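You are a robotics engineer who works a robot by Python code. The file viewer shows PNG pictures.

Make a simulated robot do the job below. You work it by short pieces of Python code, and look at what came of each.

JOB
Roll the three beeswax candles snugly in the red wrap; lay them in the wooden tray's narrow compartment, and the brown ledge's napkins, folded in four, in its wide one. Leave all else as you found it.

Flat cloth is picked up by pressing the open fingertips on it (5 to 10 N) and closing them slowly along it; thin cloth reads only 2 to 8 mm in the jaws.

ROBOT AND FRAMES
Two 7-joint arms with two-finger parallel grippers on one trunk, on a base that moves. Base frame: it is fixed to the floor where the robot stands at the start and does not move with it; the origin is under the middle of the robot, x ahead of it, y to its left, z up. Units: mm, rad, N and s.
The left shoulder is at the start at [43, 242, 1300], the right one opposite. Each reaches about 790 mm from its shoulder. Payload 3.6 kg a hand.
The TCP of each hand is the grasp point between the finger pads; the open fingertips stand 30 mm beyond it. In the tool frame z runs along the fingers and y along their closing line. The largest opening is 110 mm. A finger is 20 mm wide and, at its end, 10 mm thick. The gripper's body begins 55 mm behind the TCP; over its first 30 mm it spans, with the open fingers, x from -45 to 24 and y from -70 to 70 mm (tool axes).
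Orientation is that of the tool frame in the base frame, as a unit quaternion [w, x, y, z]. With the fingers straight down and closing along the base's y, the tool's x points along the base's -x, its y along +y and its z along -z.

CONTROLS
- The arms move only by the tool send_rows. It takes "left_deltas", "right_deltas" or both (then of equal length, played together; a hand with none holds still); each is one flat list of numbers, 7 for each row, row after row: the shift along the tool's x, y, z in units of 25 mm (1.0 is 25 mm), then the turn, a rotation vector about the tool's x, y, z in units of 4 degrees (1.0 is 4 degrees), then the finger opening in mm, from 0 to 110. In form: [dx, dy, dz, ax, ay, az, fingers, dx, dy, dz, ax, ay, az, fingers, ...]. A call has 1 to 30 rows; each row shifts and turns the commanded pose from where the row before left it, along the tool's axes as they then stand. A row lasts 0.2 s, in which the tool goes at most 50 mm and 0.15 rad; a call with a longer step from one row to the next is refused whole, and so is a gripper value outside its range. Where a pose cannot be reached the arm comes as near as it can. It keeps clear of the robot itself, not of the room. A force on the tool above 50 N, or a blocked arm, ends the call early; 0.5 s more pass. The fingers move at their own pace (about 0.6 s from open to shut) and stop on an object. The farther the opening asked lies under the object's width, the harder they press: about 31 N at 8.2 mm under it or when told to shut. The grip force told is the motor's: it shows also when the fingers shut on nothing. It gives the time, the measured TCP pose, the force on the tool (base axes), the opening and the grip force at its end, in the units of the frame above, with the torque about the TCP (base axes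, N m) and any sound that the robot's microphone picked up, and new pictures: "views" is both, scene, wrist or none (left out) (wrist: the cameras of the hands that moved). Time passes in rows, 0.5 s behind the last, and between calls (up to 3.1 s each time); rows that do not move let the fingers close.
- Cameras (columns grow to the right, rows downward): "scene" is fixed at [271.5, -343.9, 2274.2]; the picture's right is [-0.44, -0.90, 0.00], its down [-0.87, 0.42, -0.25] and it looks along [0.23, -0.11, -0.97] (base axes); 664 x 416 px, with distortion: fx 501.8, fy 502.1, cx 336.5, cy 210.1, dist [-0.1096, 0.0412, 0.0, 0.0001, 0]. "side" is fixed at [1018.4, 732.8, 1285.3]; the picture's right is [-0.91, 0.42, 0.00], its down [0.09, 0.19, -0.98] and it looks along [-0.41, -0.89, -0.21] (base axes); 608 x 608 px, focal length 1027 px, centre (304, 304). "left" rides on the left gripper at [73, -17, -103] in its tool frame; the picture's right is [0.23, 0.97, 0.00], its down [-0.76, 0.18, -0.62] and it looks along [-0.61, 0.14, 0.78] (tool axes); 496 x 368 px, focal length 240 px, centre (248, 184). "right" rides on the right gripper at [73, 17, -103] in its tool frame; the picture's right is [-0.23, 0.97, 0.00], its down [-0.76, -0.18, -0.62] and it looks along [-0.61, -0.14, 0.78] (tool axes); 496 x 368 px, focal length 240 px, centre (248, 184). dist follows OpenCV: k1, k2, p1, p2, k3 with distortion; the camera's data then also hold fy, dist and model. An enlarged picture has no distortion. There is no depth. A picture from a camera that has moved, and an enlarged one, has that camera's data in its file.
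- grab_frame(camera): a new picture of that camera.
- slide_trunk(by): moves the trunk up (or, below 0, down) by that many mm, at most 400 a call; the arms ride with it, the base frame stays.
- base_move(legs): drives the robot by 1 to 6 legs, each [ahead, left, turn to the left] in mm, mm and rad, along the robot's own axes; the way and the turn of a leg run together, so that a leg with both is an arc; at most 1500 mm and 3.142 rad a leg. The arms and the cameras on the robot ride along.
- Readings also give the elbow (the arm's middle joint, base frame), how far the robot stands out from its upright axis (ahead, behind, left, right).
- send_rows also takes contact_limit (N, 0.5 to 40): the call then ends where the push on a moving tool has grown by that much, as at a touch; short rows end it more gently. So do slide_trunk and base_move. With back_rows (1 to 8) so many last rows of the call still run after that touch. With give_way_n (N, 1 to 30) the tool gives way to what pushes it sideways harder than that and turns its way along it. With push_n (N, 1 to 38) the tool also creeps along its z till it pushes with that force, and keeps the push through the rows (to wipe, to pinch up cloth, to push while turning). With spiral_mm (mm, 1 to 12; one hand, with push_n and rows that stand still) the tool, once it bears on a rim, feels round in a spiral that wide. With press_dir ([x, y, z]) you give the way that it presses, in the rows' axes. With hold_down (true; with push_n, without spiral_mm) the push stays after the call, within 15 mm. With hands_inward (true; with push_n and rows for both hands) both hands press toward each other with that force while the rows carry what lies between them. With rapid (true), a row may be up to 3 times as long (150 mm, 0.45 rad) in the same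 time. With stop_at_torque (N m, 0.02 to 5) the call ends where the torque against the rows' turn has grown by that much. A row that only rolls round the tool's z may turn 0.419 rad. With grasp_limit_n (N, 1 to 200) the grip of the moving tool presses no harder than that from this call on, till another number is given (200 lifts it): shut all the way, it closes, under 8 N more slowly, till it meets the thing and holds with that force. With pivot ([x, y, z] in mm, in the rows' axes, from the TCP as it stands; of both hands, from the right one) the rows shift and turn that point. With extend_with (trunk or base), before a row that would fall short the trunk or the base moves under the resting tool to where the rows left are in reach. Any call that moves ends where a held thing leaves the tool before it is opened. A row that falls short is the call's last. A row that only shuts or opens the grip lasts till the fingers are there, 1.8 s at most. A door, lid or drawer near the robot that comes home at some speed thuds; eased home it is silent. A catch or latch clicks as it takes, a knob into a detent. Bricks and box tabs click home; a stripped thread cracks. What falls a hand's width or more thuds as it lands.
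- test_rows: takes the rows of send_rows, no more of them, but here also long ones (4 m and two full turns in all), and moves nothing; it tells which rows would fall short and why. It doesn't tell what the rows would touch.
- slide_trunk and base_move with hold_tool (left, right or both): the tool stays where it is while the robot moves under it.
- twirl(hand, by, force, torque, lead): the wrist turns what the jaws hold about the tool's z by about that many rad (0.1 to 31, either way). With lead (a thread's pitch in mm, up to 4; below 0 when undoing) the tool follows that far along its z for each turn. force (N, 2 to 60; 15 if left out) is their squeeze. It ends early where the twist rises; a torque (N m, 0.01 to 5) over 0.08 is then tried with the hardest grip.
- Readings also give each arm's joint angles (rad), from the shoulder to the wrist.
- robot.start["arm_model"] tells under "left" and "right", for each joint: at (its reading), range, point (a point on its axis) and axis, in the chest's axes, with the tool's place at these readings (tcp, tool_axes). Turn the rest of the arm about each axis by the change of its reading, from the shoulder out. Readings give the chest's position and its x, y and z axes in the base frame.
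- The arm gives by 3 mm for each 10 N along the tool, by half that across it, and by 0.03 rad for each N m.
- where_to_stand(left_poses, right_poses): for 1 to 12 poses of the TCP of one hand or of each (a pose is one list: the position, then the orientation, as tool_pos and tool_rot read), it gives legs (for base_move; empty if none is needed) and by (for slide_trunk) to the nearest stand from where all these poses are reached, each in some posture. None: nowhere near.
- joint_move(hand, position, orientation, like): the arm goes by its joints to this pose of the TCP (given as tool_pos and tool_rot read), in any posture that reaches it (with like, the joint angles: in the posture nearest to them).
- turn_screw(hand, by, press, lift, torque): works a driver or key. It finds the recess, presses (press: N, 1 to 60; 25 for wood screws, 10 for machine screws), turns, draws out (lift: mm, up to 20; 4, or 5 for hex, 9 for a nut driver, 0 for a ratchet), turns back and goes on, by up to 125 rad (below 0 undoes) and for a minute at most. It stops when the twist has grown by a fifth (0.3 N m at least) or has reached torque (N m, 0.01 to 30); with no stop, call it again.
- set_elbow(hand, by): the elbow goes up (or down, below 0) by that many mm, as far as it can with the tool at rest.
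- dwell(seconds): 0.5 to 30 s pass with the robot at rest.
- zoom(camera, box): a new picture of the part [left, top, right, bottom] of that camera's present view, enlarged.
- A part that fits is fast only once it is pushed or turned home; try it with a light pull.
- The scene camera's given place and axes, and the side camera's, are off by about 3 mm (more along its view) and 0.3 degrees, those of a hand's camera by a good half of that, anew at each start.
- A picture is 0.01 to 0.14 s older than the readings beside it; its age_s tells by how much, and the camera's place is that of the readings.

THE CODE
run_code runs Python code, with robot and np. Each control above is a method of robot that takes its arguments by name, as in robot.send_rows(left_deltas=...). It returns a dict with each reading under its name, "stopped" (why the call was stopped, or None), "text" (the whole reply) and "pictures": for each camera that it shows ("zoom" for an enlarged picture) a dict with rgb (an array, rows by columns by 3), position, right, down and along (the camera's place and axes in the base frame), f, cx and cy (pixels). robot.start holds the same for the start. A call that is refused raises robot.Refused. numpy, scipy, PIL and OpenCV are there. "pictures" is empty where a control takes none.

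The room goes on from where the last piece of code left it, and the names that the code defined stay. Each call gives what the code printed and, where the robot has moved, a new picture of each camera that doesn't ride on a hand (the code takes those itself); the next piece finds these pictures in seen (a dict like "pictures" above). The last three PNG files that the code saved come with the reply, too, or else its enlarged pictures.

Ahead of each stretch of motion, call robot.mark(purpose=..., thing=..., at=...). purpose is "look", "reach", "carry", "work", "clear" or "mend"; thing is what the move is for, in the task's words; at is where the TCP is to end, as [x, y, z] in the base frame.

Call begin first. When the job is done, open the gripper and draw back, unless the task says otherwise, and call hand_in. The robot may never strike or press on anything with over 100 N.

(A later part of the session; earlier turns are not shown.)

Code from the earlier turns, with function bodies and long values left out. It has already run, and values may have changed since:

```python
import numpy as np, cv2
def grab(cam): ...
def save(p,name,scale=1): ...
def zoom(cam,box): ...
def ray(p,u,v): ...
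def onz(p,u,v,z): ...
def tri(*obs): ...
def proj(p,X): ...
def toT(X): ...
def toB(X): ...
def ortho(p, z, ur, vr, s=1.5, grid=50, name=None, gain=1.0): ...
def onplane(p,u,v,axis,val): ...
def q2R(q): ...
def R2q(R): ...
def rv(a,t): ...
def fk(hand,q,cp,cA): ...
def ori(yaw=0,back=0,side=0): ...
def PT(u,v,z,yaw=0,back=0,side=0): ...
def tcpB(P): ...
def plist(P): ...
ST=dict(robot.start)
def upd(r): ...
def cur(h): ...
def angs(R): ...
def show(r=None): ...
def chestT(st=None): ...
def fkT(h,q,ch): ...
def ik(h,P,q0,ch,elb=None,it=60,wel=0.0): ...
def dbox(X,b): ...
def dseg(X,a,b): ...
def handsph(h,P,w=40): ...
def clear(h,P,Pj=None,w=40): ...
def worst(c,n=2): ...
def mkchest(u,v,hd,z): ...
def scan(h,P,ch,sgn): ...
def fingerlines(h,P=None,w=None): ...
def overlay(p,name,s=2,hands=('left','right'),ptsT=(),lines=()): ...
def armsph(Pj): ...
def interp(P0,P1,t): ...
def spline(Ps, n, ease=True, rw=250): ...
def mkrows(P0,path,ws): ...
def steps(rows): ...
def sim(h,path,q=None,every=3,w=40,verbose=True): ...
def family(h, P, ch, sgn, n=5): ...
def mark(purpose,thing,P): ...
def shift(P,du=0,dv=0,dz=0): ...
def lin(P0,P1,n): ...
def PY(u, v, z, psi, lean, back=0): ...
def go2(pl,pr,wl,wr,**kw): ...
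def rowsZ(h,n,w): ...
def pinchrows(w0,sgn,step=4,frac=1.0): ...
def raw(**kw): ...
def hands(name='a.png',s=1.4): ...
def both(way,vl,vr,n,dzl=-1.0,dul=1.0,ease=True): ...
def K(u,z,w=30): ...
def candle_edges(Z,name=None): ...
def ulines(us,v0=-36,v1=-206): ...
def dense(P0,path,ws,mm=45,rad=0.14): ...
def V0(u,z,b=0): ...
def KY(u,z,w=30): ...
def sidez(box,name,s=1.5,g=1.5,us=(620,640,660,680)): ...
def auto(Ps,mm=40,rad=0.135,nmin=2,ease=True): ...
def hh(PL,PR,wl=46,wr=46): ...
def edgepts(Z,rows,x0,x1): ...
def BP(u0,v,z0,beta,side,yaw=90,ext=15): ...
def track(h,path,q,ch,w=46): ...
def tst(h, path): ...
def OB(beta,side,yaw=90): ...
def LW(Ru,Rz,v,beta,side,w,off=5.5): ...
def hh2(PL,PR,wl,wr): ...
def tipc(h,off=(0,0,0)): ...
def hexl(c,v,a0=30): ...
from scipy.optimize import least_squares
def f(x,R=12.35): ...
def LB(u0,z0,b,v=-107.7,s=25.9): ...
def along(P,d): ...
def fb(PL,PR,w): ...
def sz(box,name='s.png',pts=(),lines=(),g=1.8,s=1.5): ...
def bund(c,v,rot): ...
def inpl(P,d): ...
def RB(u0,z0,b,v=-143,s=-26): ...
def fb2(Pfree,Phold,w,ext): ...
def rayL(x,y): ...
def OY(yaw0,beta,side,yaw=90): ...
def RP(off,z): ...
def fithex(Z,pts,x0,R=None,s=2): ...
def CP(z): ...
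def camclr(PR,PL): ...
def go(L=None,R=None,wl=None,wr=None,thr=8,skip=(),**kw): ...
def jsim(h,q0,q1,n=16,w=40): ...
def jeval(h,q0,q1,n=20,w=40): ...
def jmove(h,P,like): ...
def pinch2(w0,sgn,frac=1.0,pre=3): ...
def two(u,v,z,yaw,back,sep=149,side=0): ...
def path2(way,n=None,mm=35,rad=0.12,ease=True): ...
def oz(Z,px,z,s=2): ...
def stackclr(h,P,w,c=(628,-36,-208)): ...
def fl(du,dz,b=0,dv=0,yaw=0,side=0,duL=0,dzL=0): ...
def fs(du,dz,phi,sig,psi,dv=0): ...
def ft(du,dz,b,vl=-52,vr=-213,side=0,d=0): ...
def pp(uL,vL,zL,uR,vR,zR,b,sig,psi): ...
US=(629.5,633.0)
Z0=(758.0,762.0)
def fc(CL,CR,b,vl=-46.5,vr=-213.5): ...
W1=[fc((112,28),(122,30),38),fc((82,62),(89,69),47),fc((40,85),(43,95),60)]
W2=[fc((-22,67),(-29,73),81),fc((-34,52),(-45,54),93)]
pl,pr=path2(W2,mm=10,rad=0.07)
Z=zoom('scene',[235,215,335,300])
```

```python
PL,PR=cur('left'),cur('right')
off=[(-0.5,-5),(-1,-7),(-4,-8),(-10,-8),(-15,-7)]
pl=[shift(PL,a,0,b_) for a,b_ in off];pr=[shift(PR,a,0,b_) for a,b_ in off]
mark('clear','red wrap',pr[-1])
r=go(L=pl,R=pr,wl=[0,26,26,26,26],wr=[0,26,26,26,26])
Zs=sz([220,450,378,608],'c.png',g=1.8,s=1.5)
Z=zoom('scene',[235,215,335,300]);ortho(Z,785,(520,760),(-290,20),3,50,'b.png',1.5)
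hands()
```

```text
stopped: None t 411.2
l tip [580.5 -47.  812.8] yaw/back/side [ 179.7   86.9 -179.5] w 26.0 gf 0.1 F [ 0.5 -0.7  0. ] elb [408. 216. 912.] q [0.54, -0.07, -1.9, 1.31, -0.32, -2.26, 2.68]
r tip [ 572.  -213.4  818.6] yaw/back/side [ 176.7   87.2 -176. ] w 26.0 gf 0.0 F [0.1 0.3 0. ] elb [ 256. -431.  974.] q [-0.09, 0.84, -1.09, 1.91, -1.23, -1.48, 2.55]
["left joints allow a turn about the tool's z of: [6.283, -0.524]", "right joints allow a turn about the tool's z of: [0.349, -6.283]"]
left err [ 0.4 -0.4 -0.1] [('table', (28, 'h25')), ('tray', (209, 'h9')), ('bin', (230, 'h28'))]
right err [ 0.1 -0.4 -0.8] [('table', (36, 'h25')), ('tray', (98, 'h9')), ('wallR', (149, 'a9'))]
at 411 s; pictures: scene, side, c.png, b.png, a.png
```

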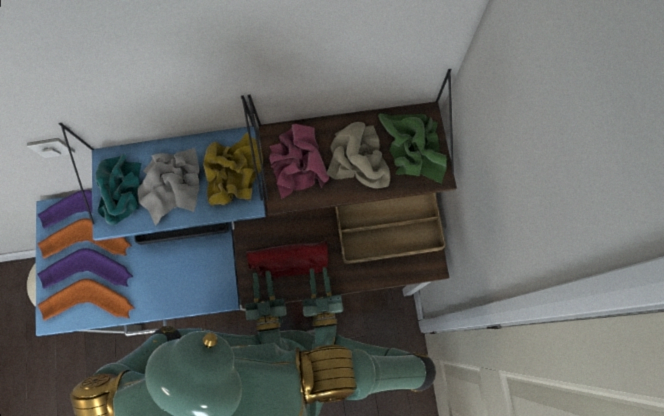

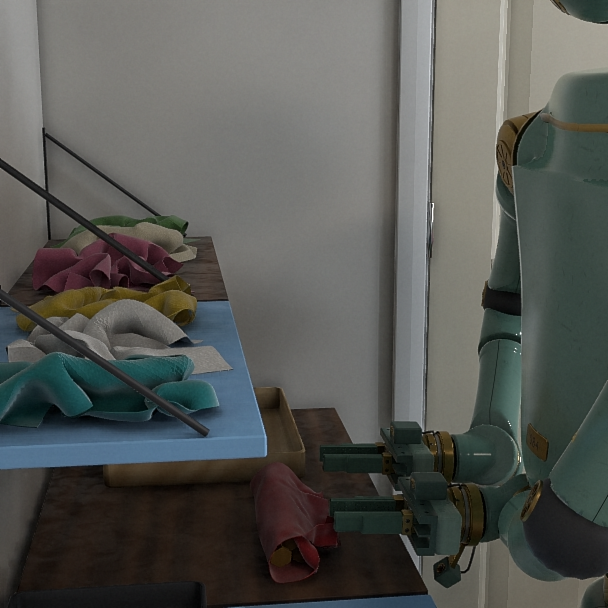

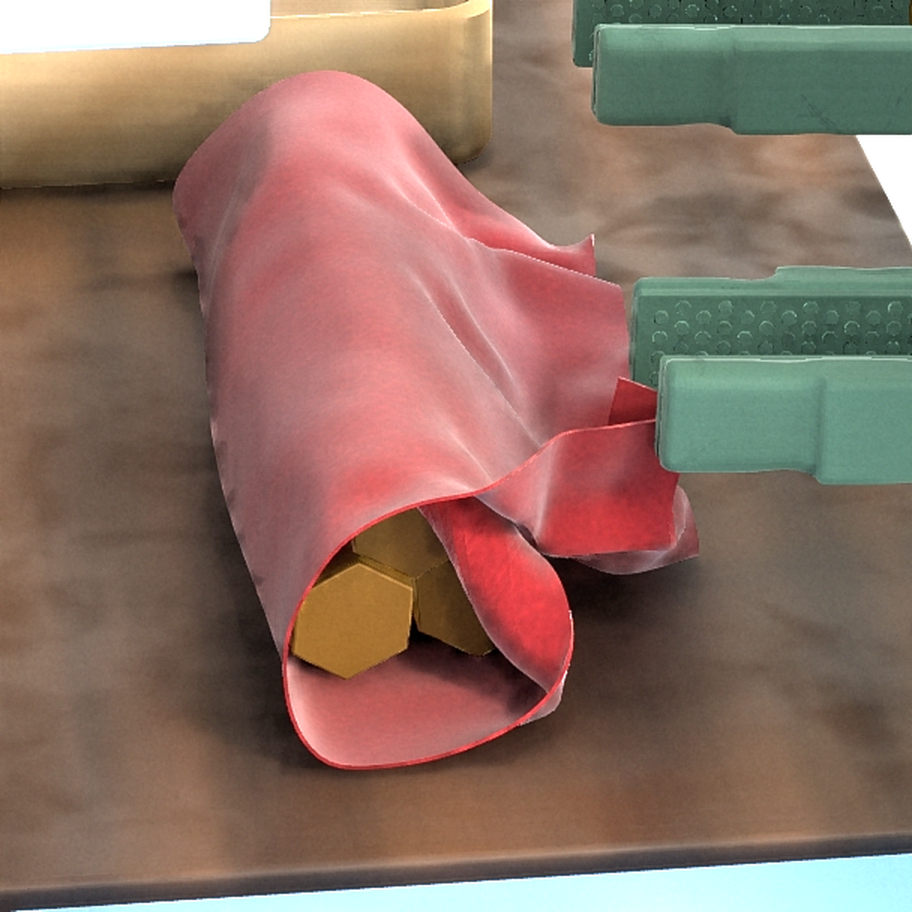

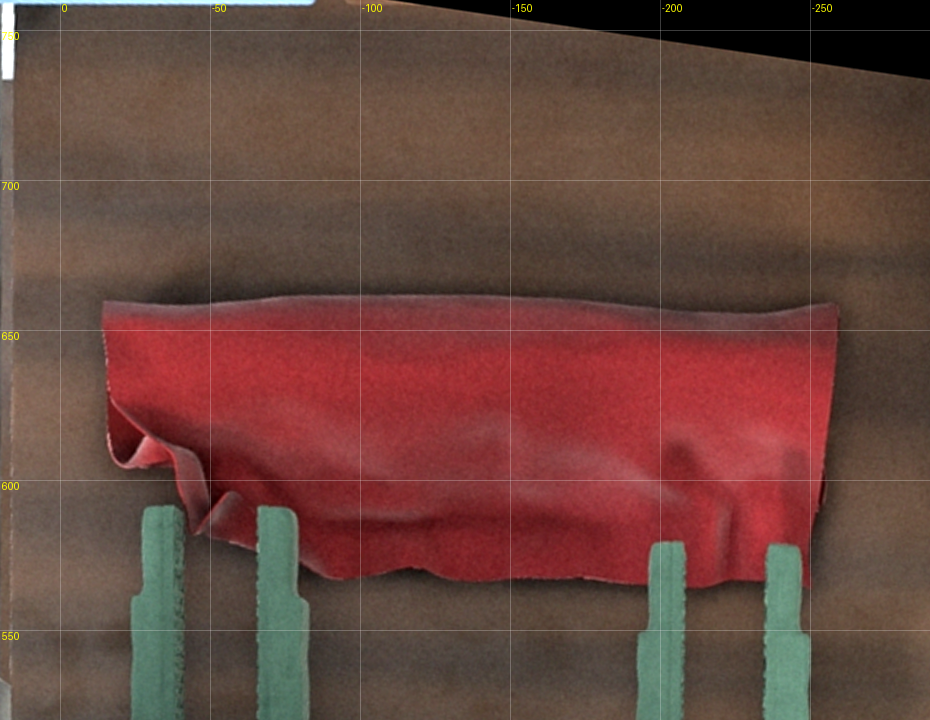

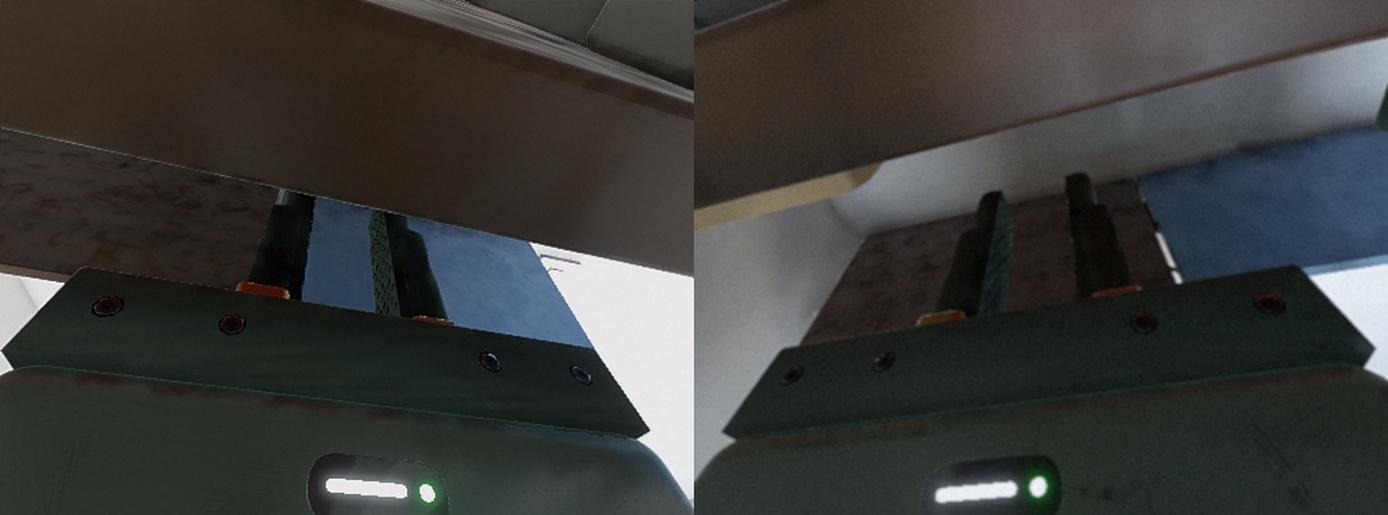

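```python
PL,PR=cur('left'),cur('right')
way=[((np.array([592,-44,838.]),ori(0,80,0)),(np.array([590,-213,843.]),ori(0,80,0))),
     ((np.array([622,-20,862.]),ori(0,60,4)),(np.array([625,-205,866.]),OB(60,0,10))),
     ((np.array([610,40,875.]),ori(0,32,6)),(np.array([636,-175,866.]),OB(32,0,42))),
     ((np.array([580,85,878.]),ori(0,10,4)),(np.array([636,-140,850.]),OB(12,0,78))),
     ((np.array([570,92,878.]),ori(0,5,3)),(np.array([637,-131,832.]),OB(6,0,90)))]
pl,pr=path2(way,mm=30,rad=0.125);print(len(pl),min(hh2(a,b_,30,66)[0] for a,b_ in zip(pl,pr)))
print([stackclr('left',Q,26,(629,-36,-208)) for Q in pl][::2],[stackclr('right',Q,66,(633,-46,-218)) for Q in pr][::2])
qL=sim('left',pl,every=5,w=30);qR=sim('right',pr,every=4,w=66)
print(robot.test_rows(left_deltas=mkrows(cur('left'),pl,30),right_deltas=mkrows(cur('right'),pr,30))['text'][:500])
```

```text
24 26
[37, 41, 44, 50, 61, 74, 90, 104, 119, 130, 137, 141] [50, 49, 49, 51, 48, 47, 48, 50, 50, 48, 45, 38]
0 [583. -47. 819.] e0 elb [414. 222. 913.] [0.56, -0.06, -1.88, 1.39, -0.27, -2.25, 2.63] [('table', (32, 'h3')), ('tray', (209, 'h9'))]
5 [613. -32. 855.] e0 elb [446. 259. 925.] [0.65, 0.07, -1.66, 1.83, 0.08, -2.2, 2.33] [('table', (68, 'h3')), ('ledge', (180, 'h5'))]
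10 [617.  14. 871.] e0 elb [438. 296. 923.] [0.59, 0.18, -1.3, 2.14, 0.57, -2.27, 2.1] [('ledge', (123, 'h5')), ('table', (124, 'a9'))]
15 [600.  60. 877.] e0 elb [398. 279. 904.] [0.41, 0.11, -0.87, 2.25, 1.17, -2.69, 2.06] [('ledge', (97, 'h5')), ('table', (124, 'a9'))]
20 [578.  87. 878.] e0 elb [484. 353. 965.] [0.76, 0.36, -1.04, 2.23, 1.84, -2.69, 2.49] [('ledge', (88, 'h6')), ('table', (157, 'a9'))]
23 [570.  92. 878.] e0 elb [493. 360. 975.] [0.81, 0.38, -1.06, 2.22, 1.94, -2.67, 2.52] [('ledge', (87, 'h6')), ('table', (167, 'a9'))]
left min [('table', (32, 'h3', 0)), ('ledge', (87, 'h6', 22)), ('rod', (178, 'a12', 23)), ('bin', (200, 'h28', 7))]
0 [ 576. -213.  825.] e0 elb [ 259. -438.  981.] [-0.09, 0.87, -1.08, 1.98, -1.17, -1.45, 2.48] [('table', (39, 'h3')), ('tray', (95, 'h27'))]
4 [ 603. -211.  854.] e0 elb [ 280. -464. 1008.] [-0.03, 0.99, -1.0, 2.3, -0.65, -1.34, 2.01] [('table', (59, 'h3')), ('tray', (97, 'h9'))]
8 [ 629. -200.  866.] e0 elb [ 329. -466. 1014.] [0.22, 1.0, -0.94, 2.46, 0.15, -1.49, 1.45] [('frame', (102, 'a9')), ('table', (111, 'h3'))]
12 [ 636. -179.  866.] e0 elb [ 392. -443. 1006.] [0.52, 0.89, -0.94, 2.42, 0.86, -1.86, 1.09] [('ledge', (84, 'h7')), ('frame', (125, 'a9'))]
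16 [ 636. -156.  861.] e0 elb [ 440. -421. 1012.] [0.73, 0.79, -1.0, 2.3, 1.29, -2.04, 0.78] [('ledge', (48, 'h8')), ('rod', (102, 'h8'))]
20 [ 636. -138.  848.] e0 elb [ 473. -396. 1015.] [0.85, 0.69, -1.07, 2.15, 1.54, -2.14, 0.52] [('ledge', (44, 'h8')), ('rod', (79, 'h8'))]
23 [ 637. -131.  832.] e0 elb [ 480. -384. 1011.] [0.86, 0.65, -1.08, 2.05, 1.59, -2.14, 0.32] [('ledge', (24, 'h0')), ('rod', (64, 'h0'))]
right min [('ledge', (24, 'h0', 23)), ('table', (39, 'h3', 0)), ('rod', (64, 'h0', 23)), ('tray', (94, 'h9', 1))]
left hand would fall short: row 5, 6, 7, 8, 9, 10, 11, 12, 13, 14, 15, 16, 17, 18, 19, 20, 21, 22 (row 5: the arm would meet the robot's body; short by 10.0 mm and 0.07 rad; another posture of the arm reaches the last pose; with extend_with the robot looks for a place from which the rows are in reach)
at 411 s; pictures: scene, side
```

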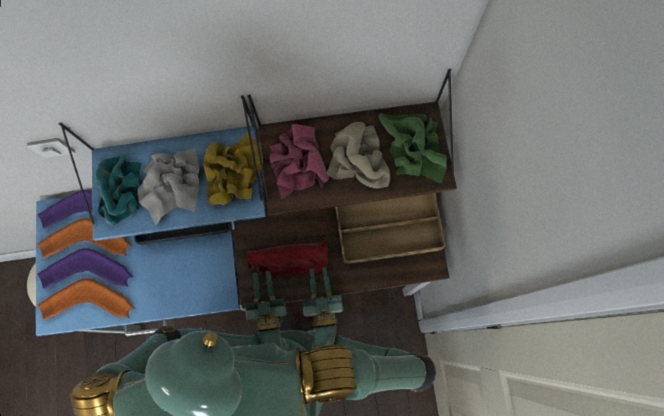

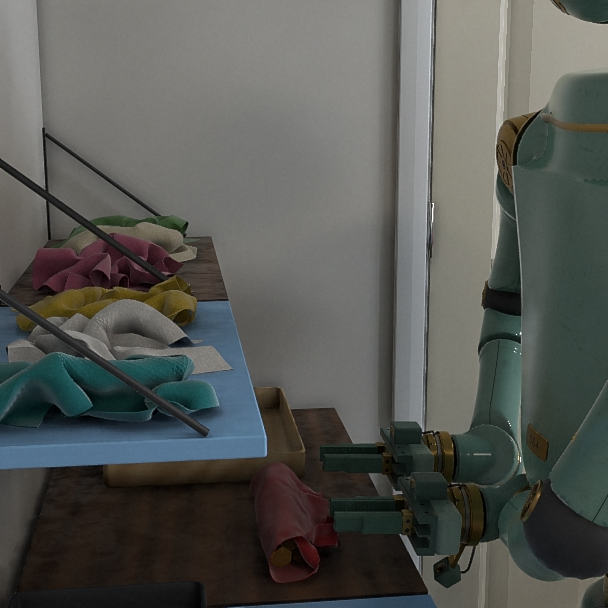

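```python
way=[((np.array([600,-46,830.]),ori(0,86,0)),(np.array([588,-213,836.]),ori(0,84,0))),
     ((np.array([636,-42,849.]),ori(0,70,0)),(np.array([618,-210,856.]),OB(68,0,4))),
     ((np.array([660,-15,858.]),ori(0,52,2)),(np.array([634,-195,864.]),OB(50,0,22))),
     ((np.array([645,40,870.]),ori(0,30,4)),(np.array([636,-170,864.]),OB(29,0,48))),
     ((np.array([598,85,878.]),ori(0,11,4)),(np.array([636,-140,850.]),OB(12,0,79))),
     ((np.array([582,92,878.]),ori(0,6,3)),(np.array([637,-131,832.]),OB(6,0,90)))]
pl,pr=path2(way,mm=30,rad=0.125);print(len(pl),min(hh2(a,b_,30,66)[0] for a,b_ in zip(pl,pr)))
print(min(stackclr('left',Q,26,(629,-36,-208)) for Q in pl),min(stackclr('right',Q,66,(633,-46,-218)) for Q in pr))
n=len(pr);wr=list(np.interp(np.arange(n),[0,8,16,n],[26,26,68,68]))
mark('reach','rolled candles',(np.array([637,-131,765.]),OB(2,0,90)))
r=go(L=pl,R=pr,wl=32,wr=wr)
if r:
    Zs=sz([220,450,378,608],'c.png',g=1.8,s=1.5)
    pc=grab('right');save(np.clip(pc['rgb']*1.5,0,255).astype(np.uint8),'a.png',2)
    ortho(pc,780,(540,720),(-290,-60),4,10,'b.png',1.6)
```

```text
24 27
29 35
stopped: None t 416.4
l tip [582.1  92.6 877.7] yaw/back/side [0.1 6.2 3.1] w 32.0 gf 0.0 F [ 0.1 -0.2  0. ] elb [504. 368. 989.] q [0.87, 0.41, -1.11, 2.19, 1.85, -2.53, 2.43]
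r tip [ 637.3 -131.1  831.8] yaw/back/side [89.8  6.1 -0.1] w 68.0 gf 0.0 F [0.1 0.3 0.2] elb [ 480. -384. 1010.] q [0.85, 0.65, -1.07, 2.05, 1.6, -2.15, 0.33]
["left joints allow a turn about the tool's z of: [5.585, -0.524]", "right joints allow a turn about the tool's z of: [2.618, -3.316]"]
left err [ 0.1  0.6 -0.3] [('ledge', (78, 'h6')), ('rod', (166, 'a12')), ('table', (181, 'a9'))]
right err [ 0.3 -0.1 -0.2] [('ledge', (24, 'h0')), ('rod', (64, 'h0')), ('table', (147, 'h28'))]
at 416 s; pictures: scene, side, c.png, a.png, b.png
```

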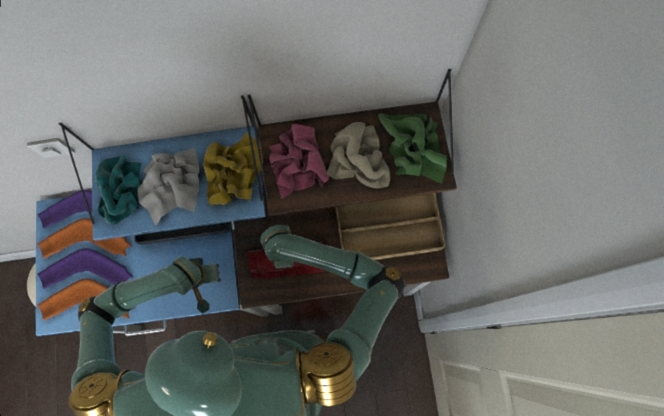

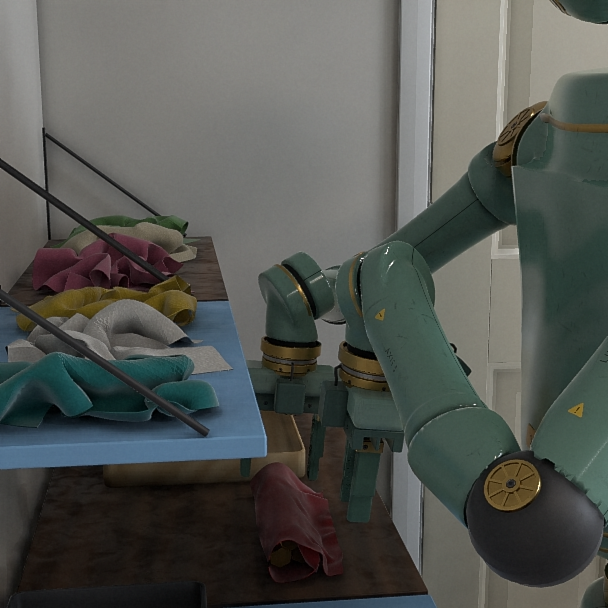

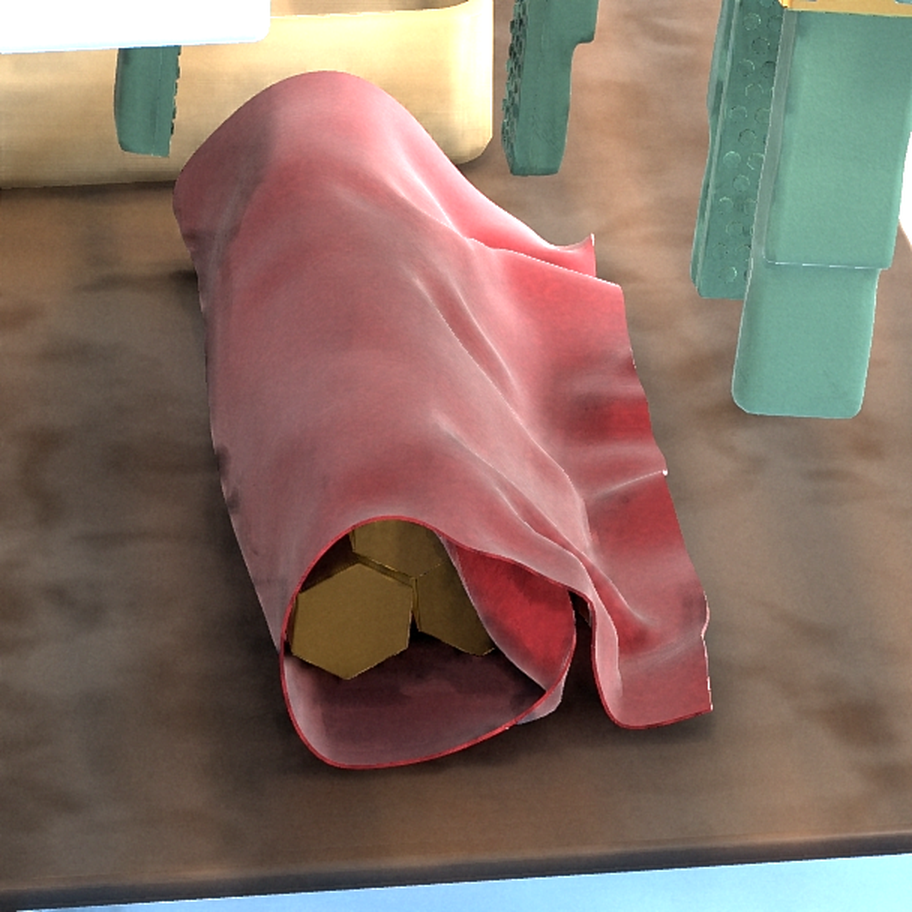

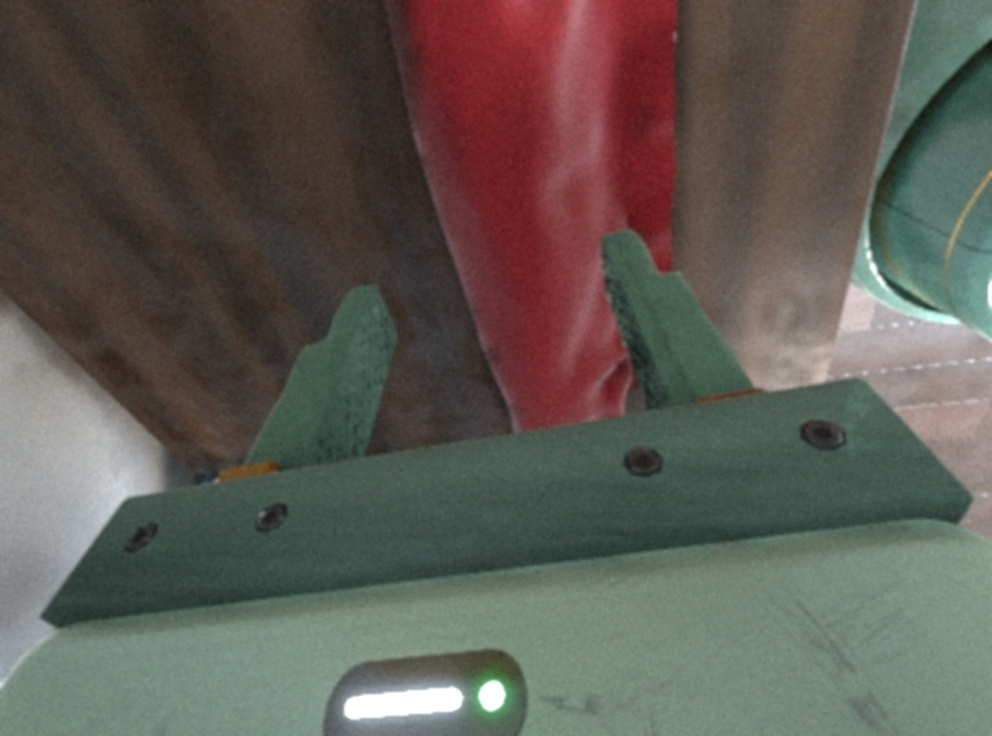

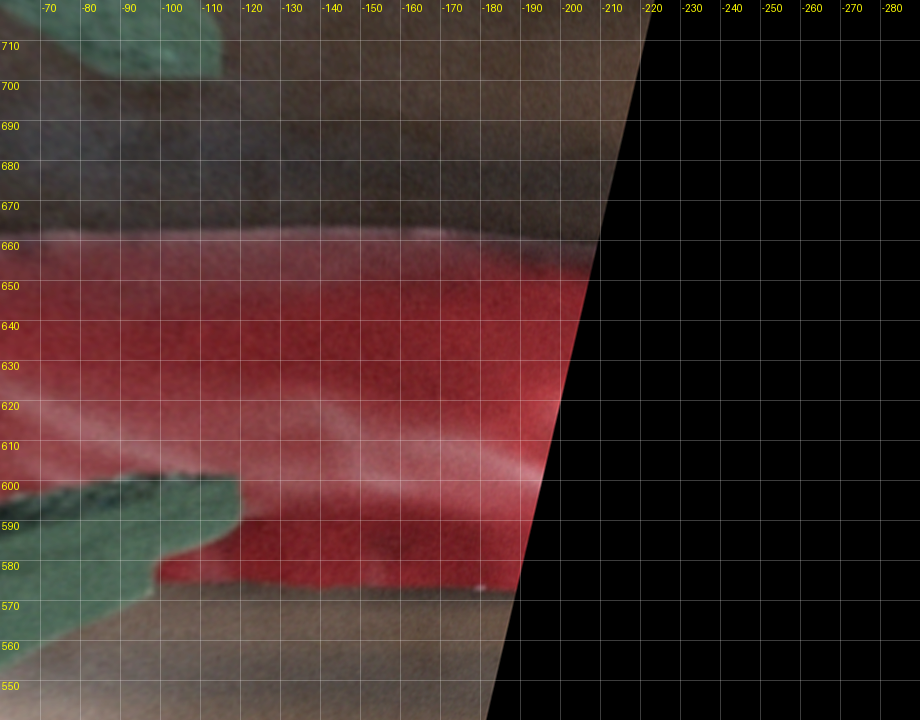

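```python
hexp={90:(357,561),150:(412,586),-150:(407,651),-90:(346,679),-30:(292,654),30:(297,590)}
def fithexv(Z,pts,x0,v,s=1.5,R=12.35):
    def f(x):
        o=[]
        for k,p in pts.items():
            a=np.radians(k+x[2]);X=np.array([x[0],v,x[1]])+R*np.array([np.cos(a),0,np.sin(a)])
            o+=list(proj(Z,toB([X]))[0]*s-np.array(p))
        return o
    r=least_squares(f,x0);return r.x.round(1),np.round(r.fun)
for v in(-40,-45,-50):print(v,fithexv(Zs,hexp,[645,768,0],v))
P=cur('right')
# left (v-high) bottom corners of the pad faces
for nm,px,sg in(('far',(167,157),1),('near',(513,175),-1)):
    X=P[0]+P[1]@np.array([-10,0,0])+sg*34*np.array([np.cos(np.radians(6)),0,np.sin(np.radians(6))])
    o,d=ray(Zs,px[0]/1.5,px[1]/1.5);o=toT(o);d=toT(d)
    for dv in(-4,0):
        t=(X[1]+dv-o[1])/d[1];print(nm,'told',X.round(1),'seen',(o+t*d).round(1))
```

```text
-40 (array([644.1, 771.8,   3.3]), array([-2., -1., -3.,  4., -2., -1.,  2.,  1.,  3., -4.,  1.,  0.]))
-45 (array([643.6, 769.3,   3.3]), array([-2., -0., -3.,  4., -2., -1.,  2.,  1.,  3., -4.,  1.,  1.]))
-50 (array([643.1, 766.9,   3.3]), array([-2., -0., -4.,  5., -2., -1.,  2.,  0.,  3., -4.,  2.,  1.]))
far told [ 671.2 -121.1  835.3] seen [ 672.8 -125.1  833.8]
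far told [ 671.2 -121.1  835.3] seen [ 673.  -121.1  835.4]
near told [ 603.5 -121.1  828.2] seen [ 602.  -125.1  826.4]
near told [ 603.5 -121.1  828.2] seen [ 602.5 -121.1  828.1]
at 416 s; pictures: none, as the robot has not moved
```

```python
def CP(u,z,b,v=-131): return (np.array([u,v,z],float),OB(b,0,90))
pl=spline([cur('right'),CP(638.5,803,4.5),CP(638.5,782,2),CP(638.5,769,0.8)],9)
r=go(R=pl,wr=68)
r=go(R=lin(cur('right'),CP(638.5,764.5,0.5),3),wr=68,contact_limit=2)
Zs=sz([220,450,378,608],'c.png',g=1.8,s=1.5)
pc=grab('right');save(np.clip(pc['rgb']*1.5,0,255).astype(np.uint8),'a.png',2)
```

```text
stopped: None t 418.5
l tip [581.7  92.7 878.1] yaw/back/side [0.  6.2 3.1] w 32.0 gf 0.1 F [ 0.1 -0.3 -0.2] elb [504. 368. 989.] q [0.88, 0.41, -1.11, 2.2, 1.85, -2.53, 2.43]
r tip [ 639.2 -130.9  768.9] yaw/back/side [90.2  0.9  0.2] w 68.0 gf 0.2 F [0.  0.2 0.5] elb [ 469. -367.  987.] q [0.77, 0.59, -1.08, 1.85, 1.48, -2.01, 0.13]
["right joints allow a turn about the tool's z of: [2.793, -3.142]"]
right err [ 0.7  0.1 -0.1] [('ledge', (16, 'h0')), ('rod', (58, 'h0')), ('table', (87, 'h28'))]
stopped: None t 419.5
l tip [581.6  92.7 878.1] yaw/back/side [0.  6.2 3.1] w 32.0 gf 0.0 F [-0.  -0.3 -0.1] elb [504. 368. 989.] q [0.88, 0.41, -1.11, 2.2, 1.85, -2.53, 2.43]
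r tip [ 637.9 -131.7  764.6] yaw/back/side [90.1  0.3  0.1] w 68.0 gf 0.1 F [0.1 0.6 0.4] elb [ 468. -367.  986.] q [0.77, 0.58, -1.08, 1.83, 1.48, -2.0, 0.12]
["right joints allow a turn about the tool's z of: [3.316, -3.142]"]
right err [-0.6 -0.7  0.1] [('ledge', (18, 'h0')), ('rod', (60, 'h0')), ('table', (83, 'h28'))]
at 420 s; pictures: scene, side, c.png, a.png
```

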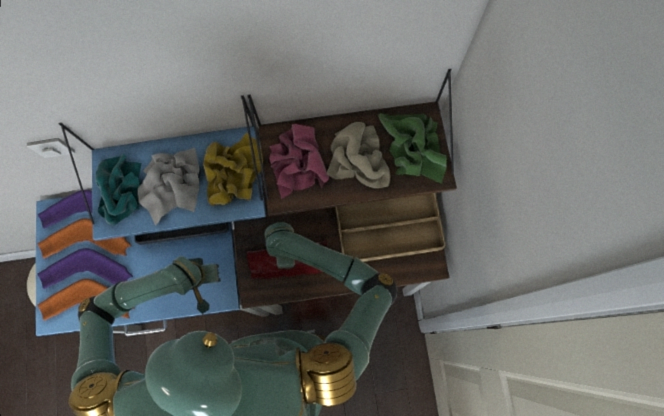

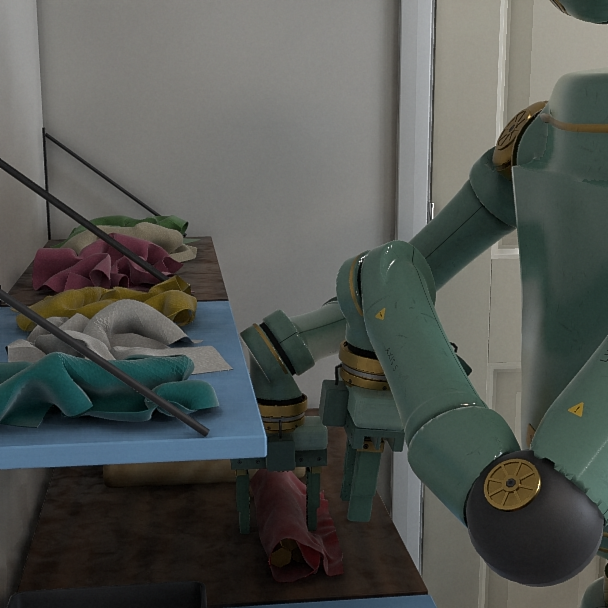

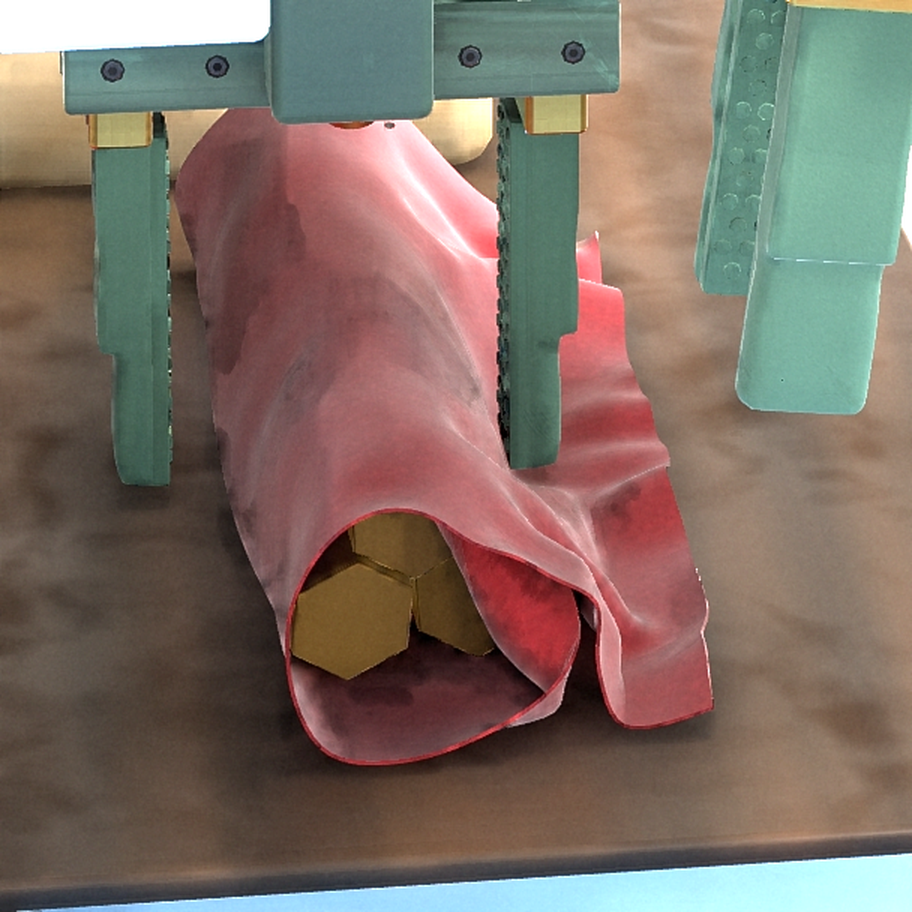

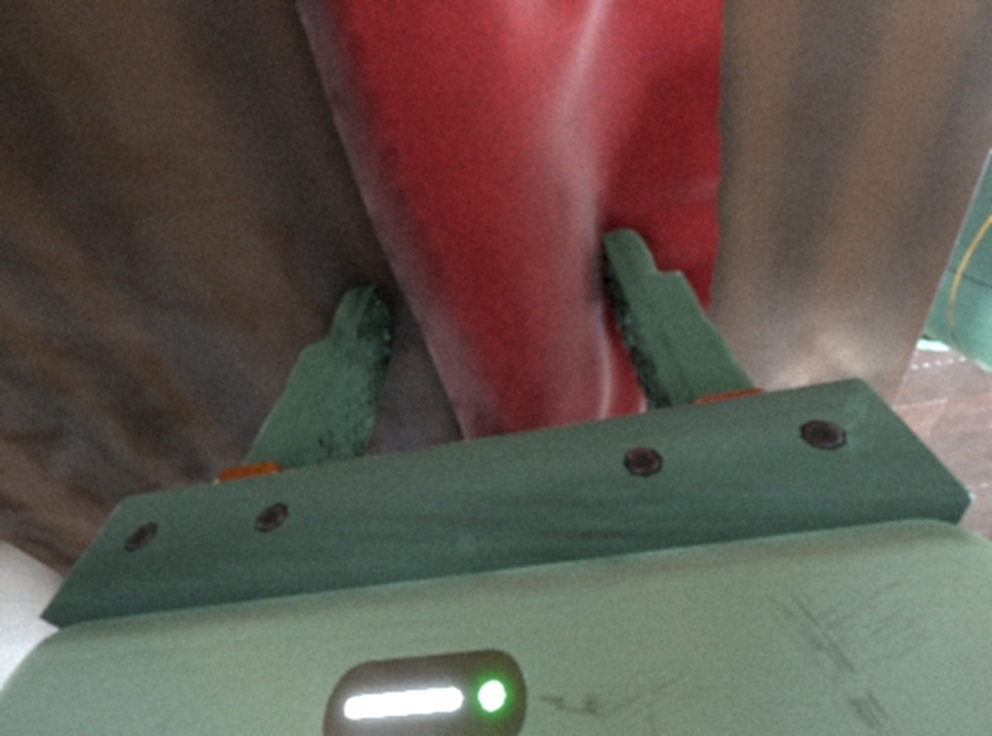

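```python
P=cur('right')
pl=[CP(636,764.8,0.3),CP(634,764.8,0.3),CP(632.2,764.8,0.3),CP(631.8,764.8,0.3)]
mark('work','rolled candles',pl[-1])
r=go(R=pl,wr=[64,60,56,53])
r=raw(right_deltas=[0.,0,0,0,0,0,0]*3,grasp_limit_n=14)
Zs=sz([220,450,378,608],'c.png',g=1.8,s=1.5)
pc=grab('right');save(np.clip(pc['rgb']*1.5,0,255).astype(np.uint8),'a.png',2)
```

```text
stopped: None t 421.1
l tip [581.7  92.7 878.1] yaw/back/side [0.  6.2 3.1] w 32.0 gf 0.0 F [-0.  -0.2 -0.1] elb [504. 368. 989.] q [0.88, 0.41, -1.11, 2.2, 1.85, -2.53, 2.43]
r tip [ 631.9 -130.9  764.5] yaw/back/side [89.6  0.4 -0.1] w 53.2 gf 0.4 F [0.8 0.1 0.8] elb [ 466. -369.  985.] q [0.76, 0.59, -1.08, 1.86, 1.48, -2.0, 0.14]
["right joints allow a turn about the tool's z of: [3.316, -3.142]"]
right err [ 0.1  0.1 -0.3] [('ledge', (23, 'h0')), ('rod', (65, 'h0')), ('table', (83, 'h28'))]
stopped: None t 422.3
l tip [581.5  92.7 878.1] yaw/back/side [0.  6.2 3.1] w 32.0 gf 0.1 F [-0.1 -0.3 -0.1] elb [504. 368. 989.] q [0.88, 0.41, -1.11, 2.2, 1.85, -2.53, 2.43]
r tip [ 632.  -130.9  765. ] yaw/back/side [89.6  0.3 -0.2] w 47.5 gf 12.3 F [-0.1  0.4  1.7] elb [ 466. -370.  986.] q [0.76, 0.59, -1.08, 1.86, 1.48, -2.0, 0.14]
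[]
at 422 s; pictures: scene, side, c.png, a.png
```

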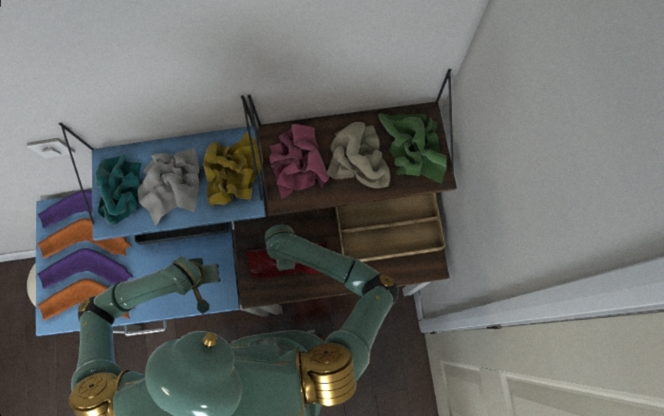

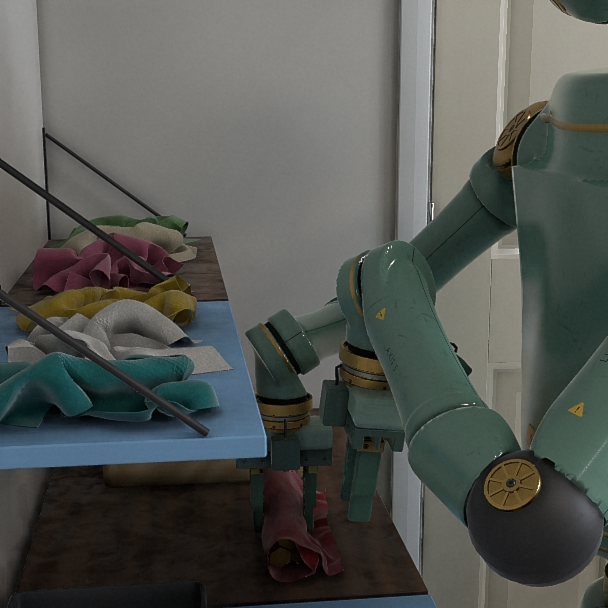

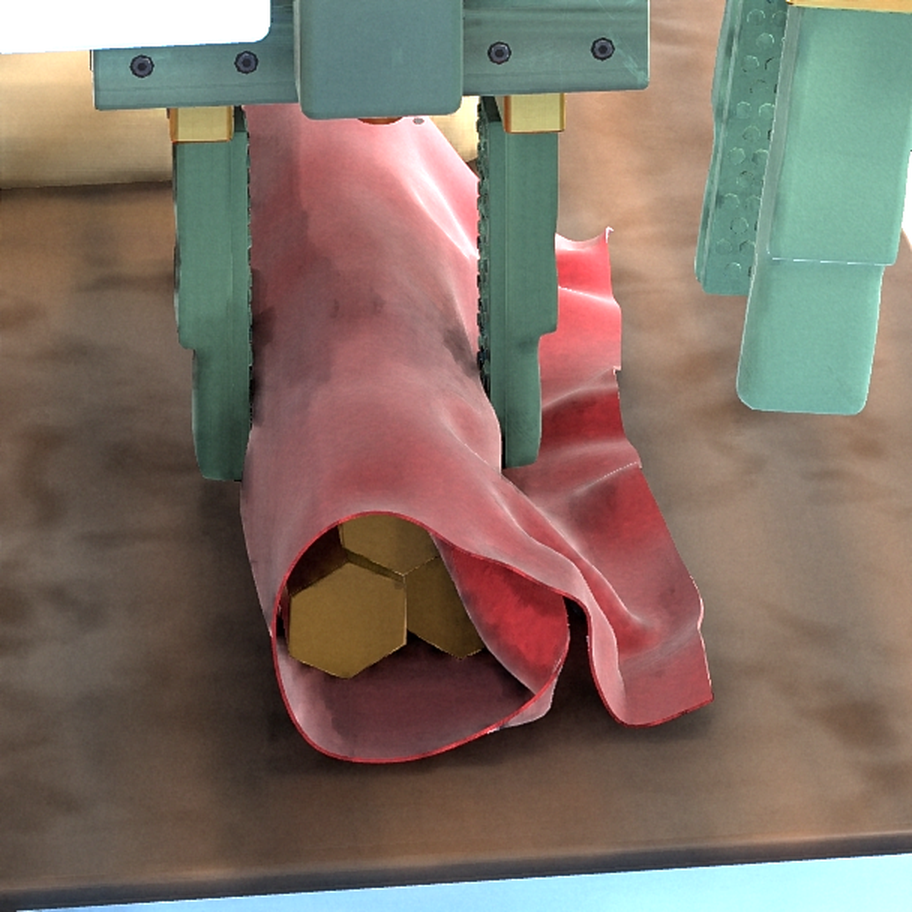

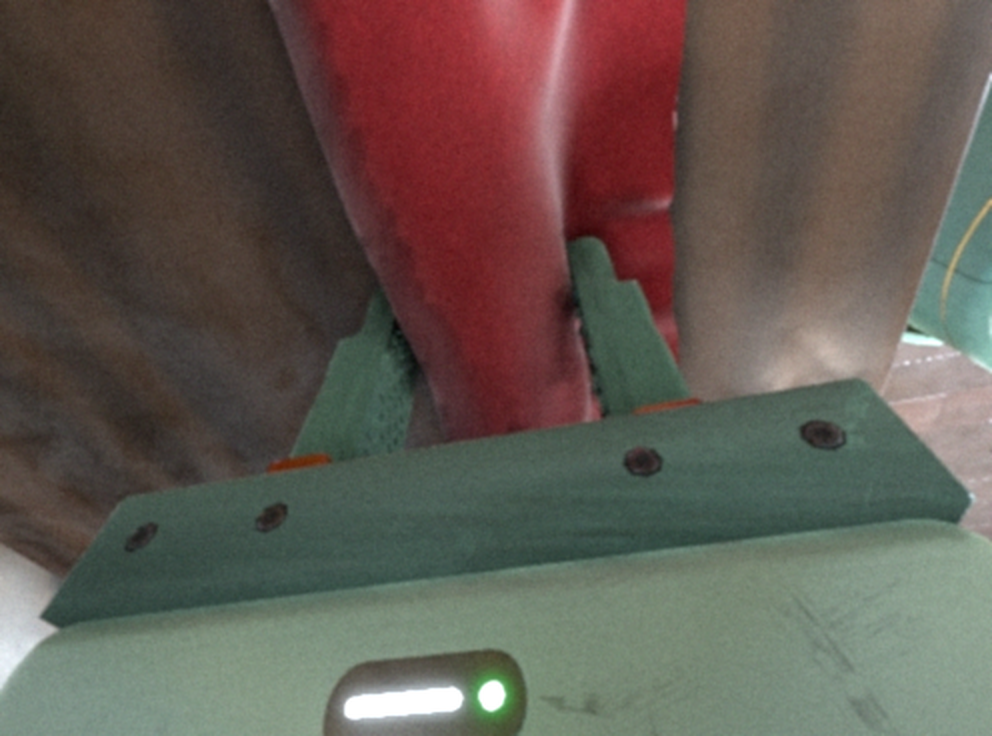

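```python
mark('carry','rolled candles',CP(634,769,1,-451))
pl=spline([cur('right'),CP(631,775,0.5),CP(626,800,1.5),CP(620,822,2)],10)
r=go(R=pl,wr=0)
print(toT(ST['right_torque']).round(3).tolist())
Zs=sz([220,430,398,608],'c.png',g=1.8,s=1.5)
hands()
```

```text
stopped: None t 424.6
l tip [581.6  92.6 878.1] yaw/back/side [0.  6.2 3.1] w 32.0 gf 0.0 F [-0.  -0.3 -0.1] elb [504. 368. 989.] q [0.88, 0.41, -1.11, 2.2, 1.85, -2.53, 2.43]
r tip [ 619.9 -131.   822. ] yaw/back/side [90.   1.7  0.1] w 47.5 gf 12.3 F [ 0.2  0.3 -2.1] elb [ 480. -386. 1012.] q [0.87, 0.66, -1.12, 2.04, 1.66, -2.14, 0.34]
["right joints allow a turn about the tool's z of: [2.618, -3.316]"]
right err [-0.1 -0.   0. ] [('ledge', (25, 'h0')), ('rod', (65, 'h0')), ('table', (140, 'h28'))]
[-0.06, 0.023, -0.01]
at 425 s; pictures: scene, side, c.png, a.png
```

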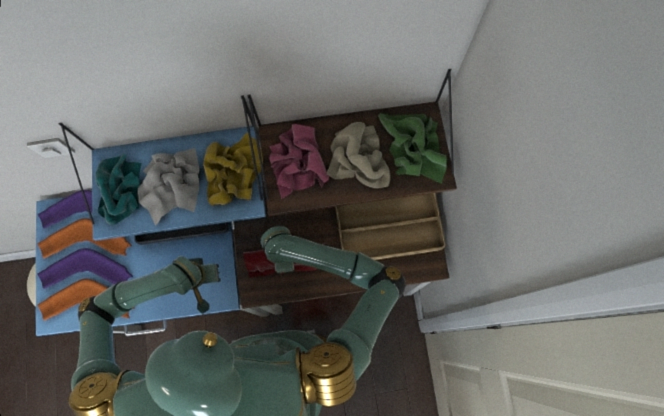

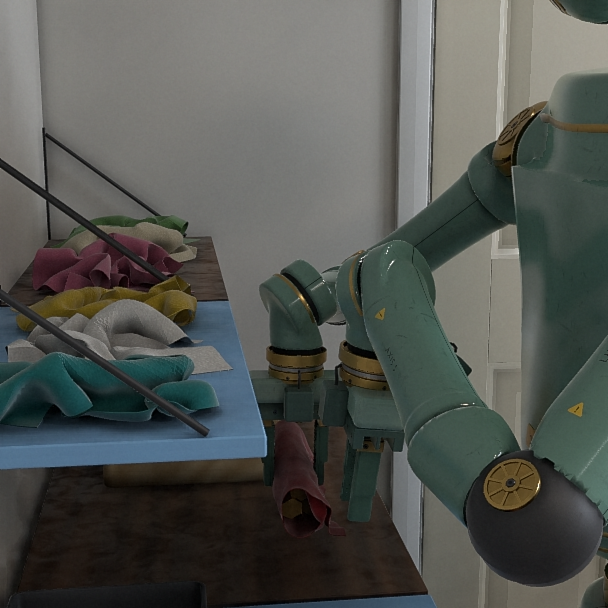

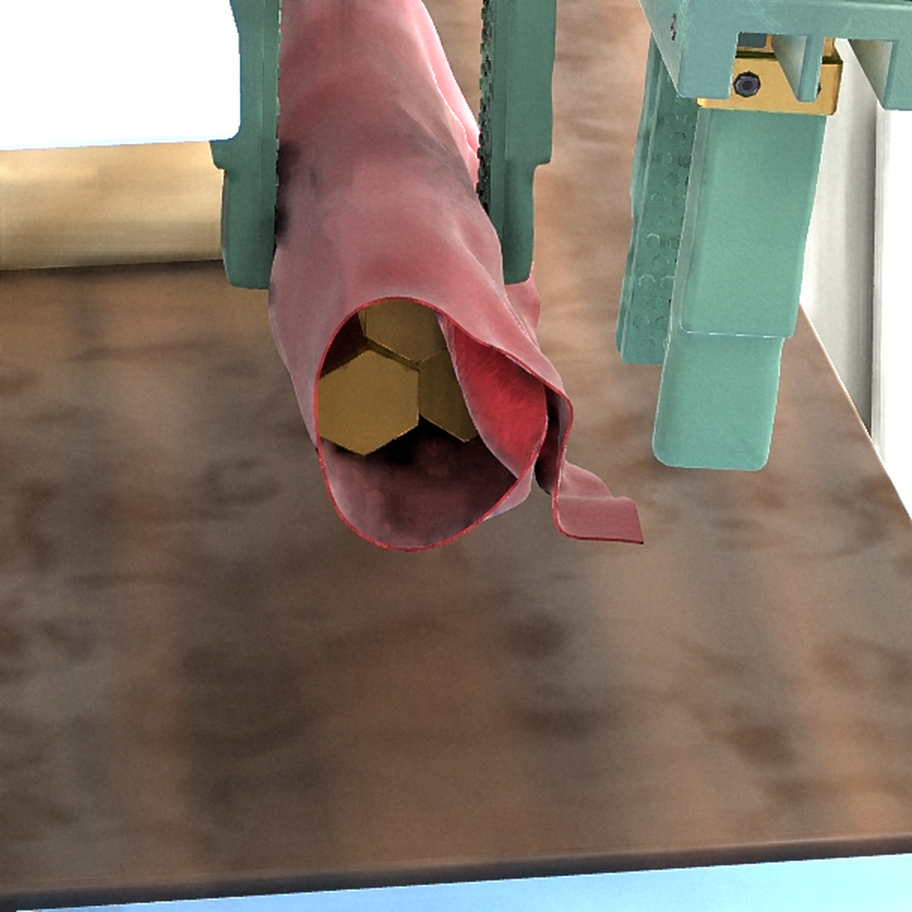

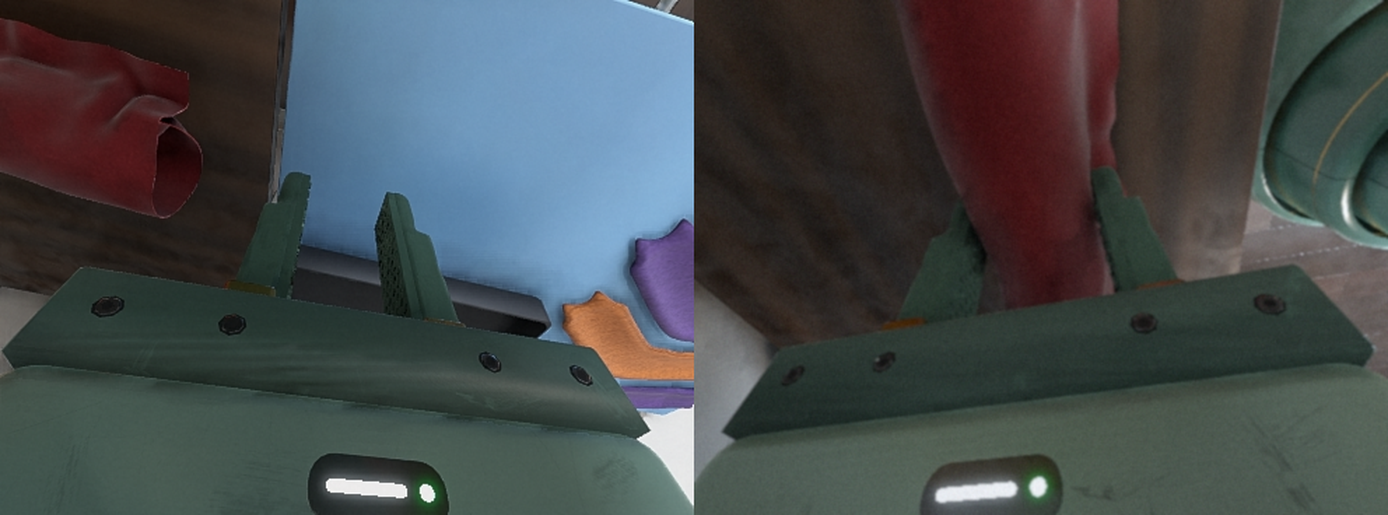

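```python
Z1=zoom('left',[0,0,200,170]);save(np.clip(Z1['rgb']*2.0,0,255).astype(np.uint8),'a.png',2)
Z2=zoom('right',[200,0,380,200]);save(np.clip(Z2['rgb']*2.0,0,255).astype(np.uint8),'b.png',2)
Z=zoom('scene',[235,215,335,300]);ortho(Z,820,(520,720),(-290,20),3,20,'c.png',1.8)
```

```text
at 425 s; pictures: a.png, b.png, c.png
```

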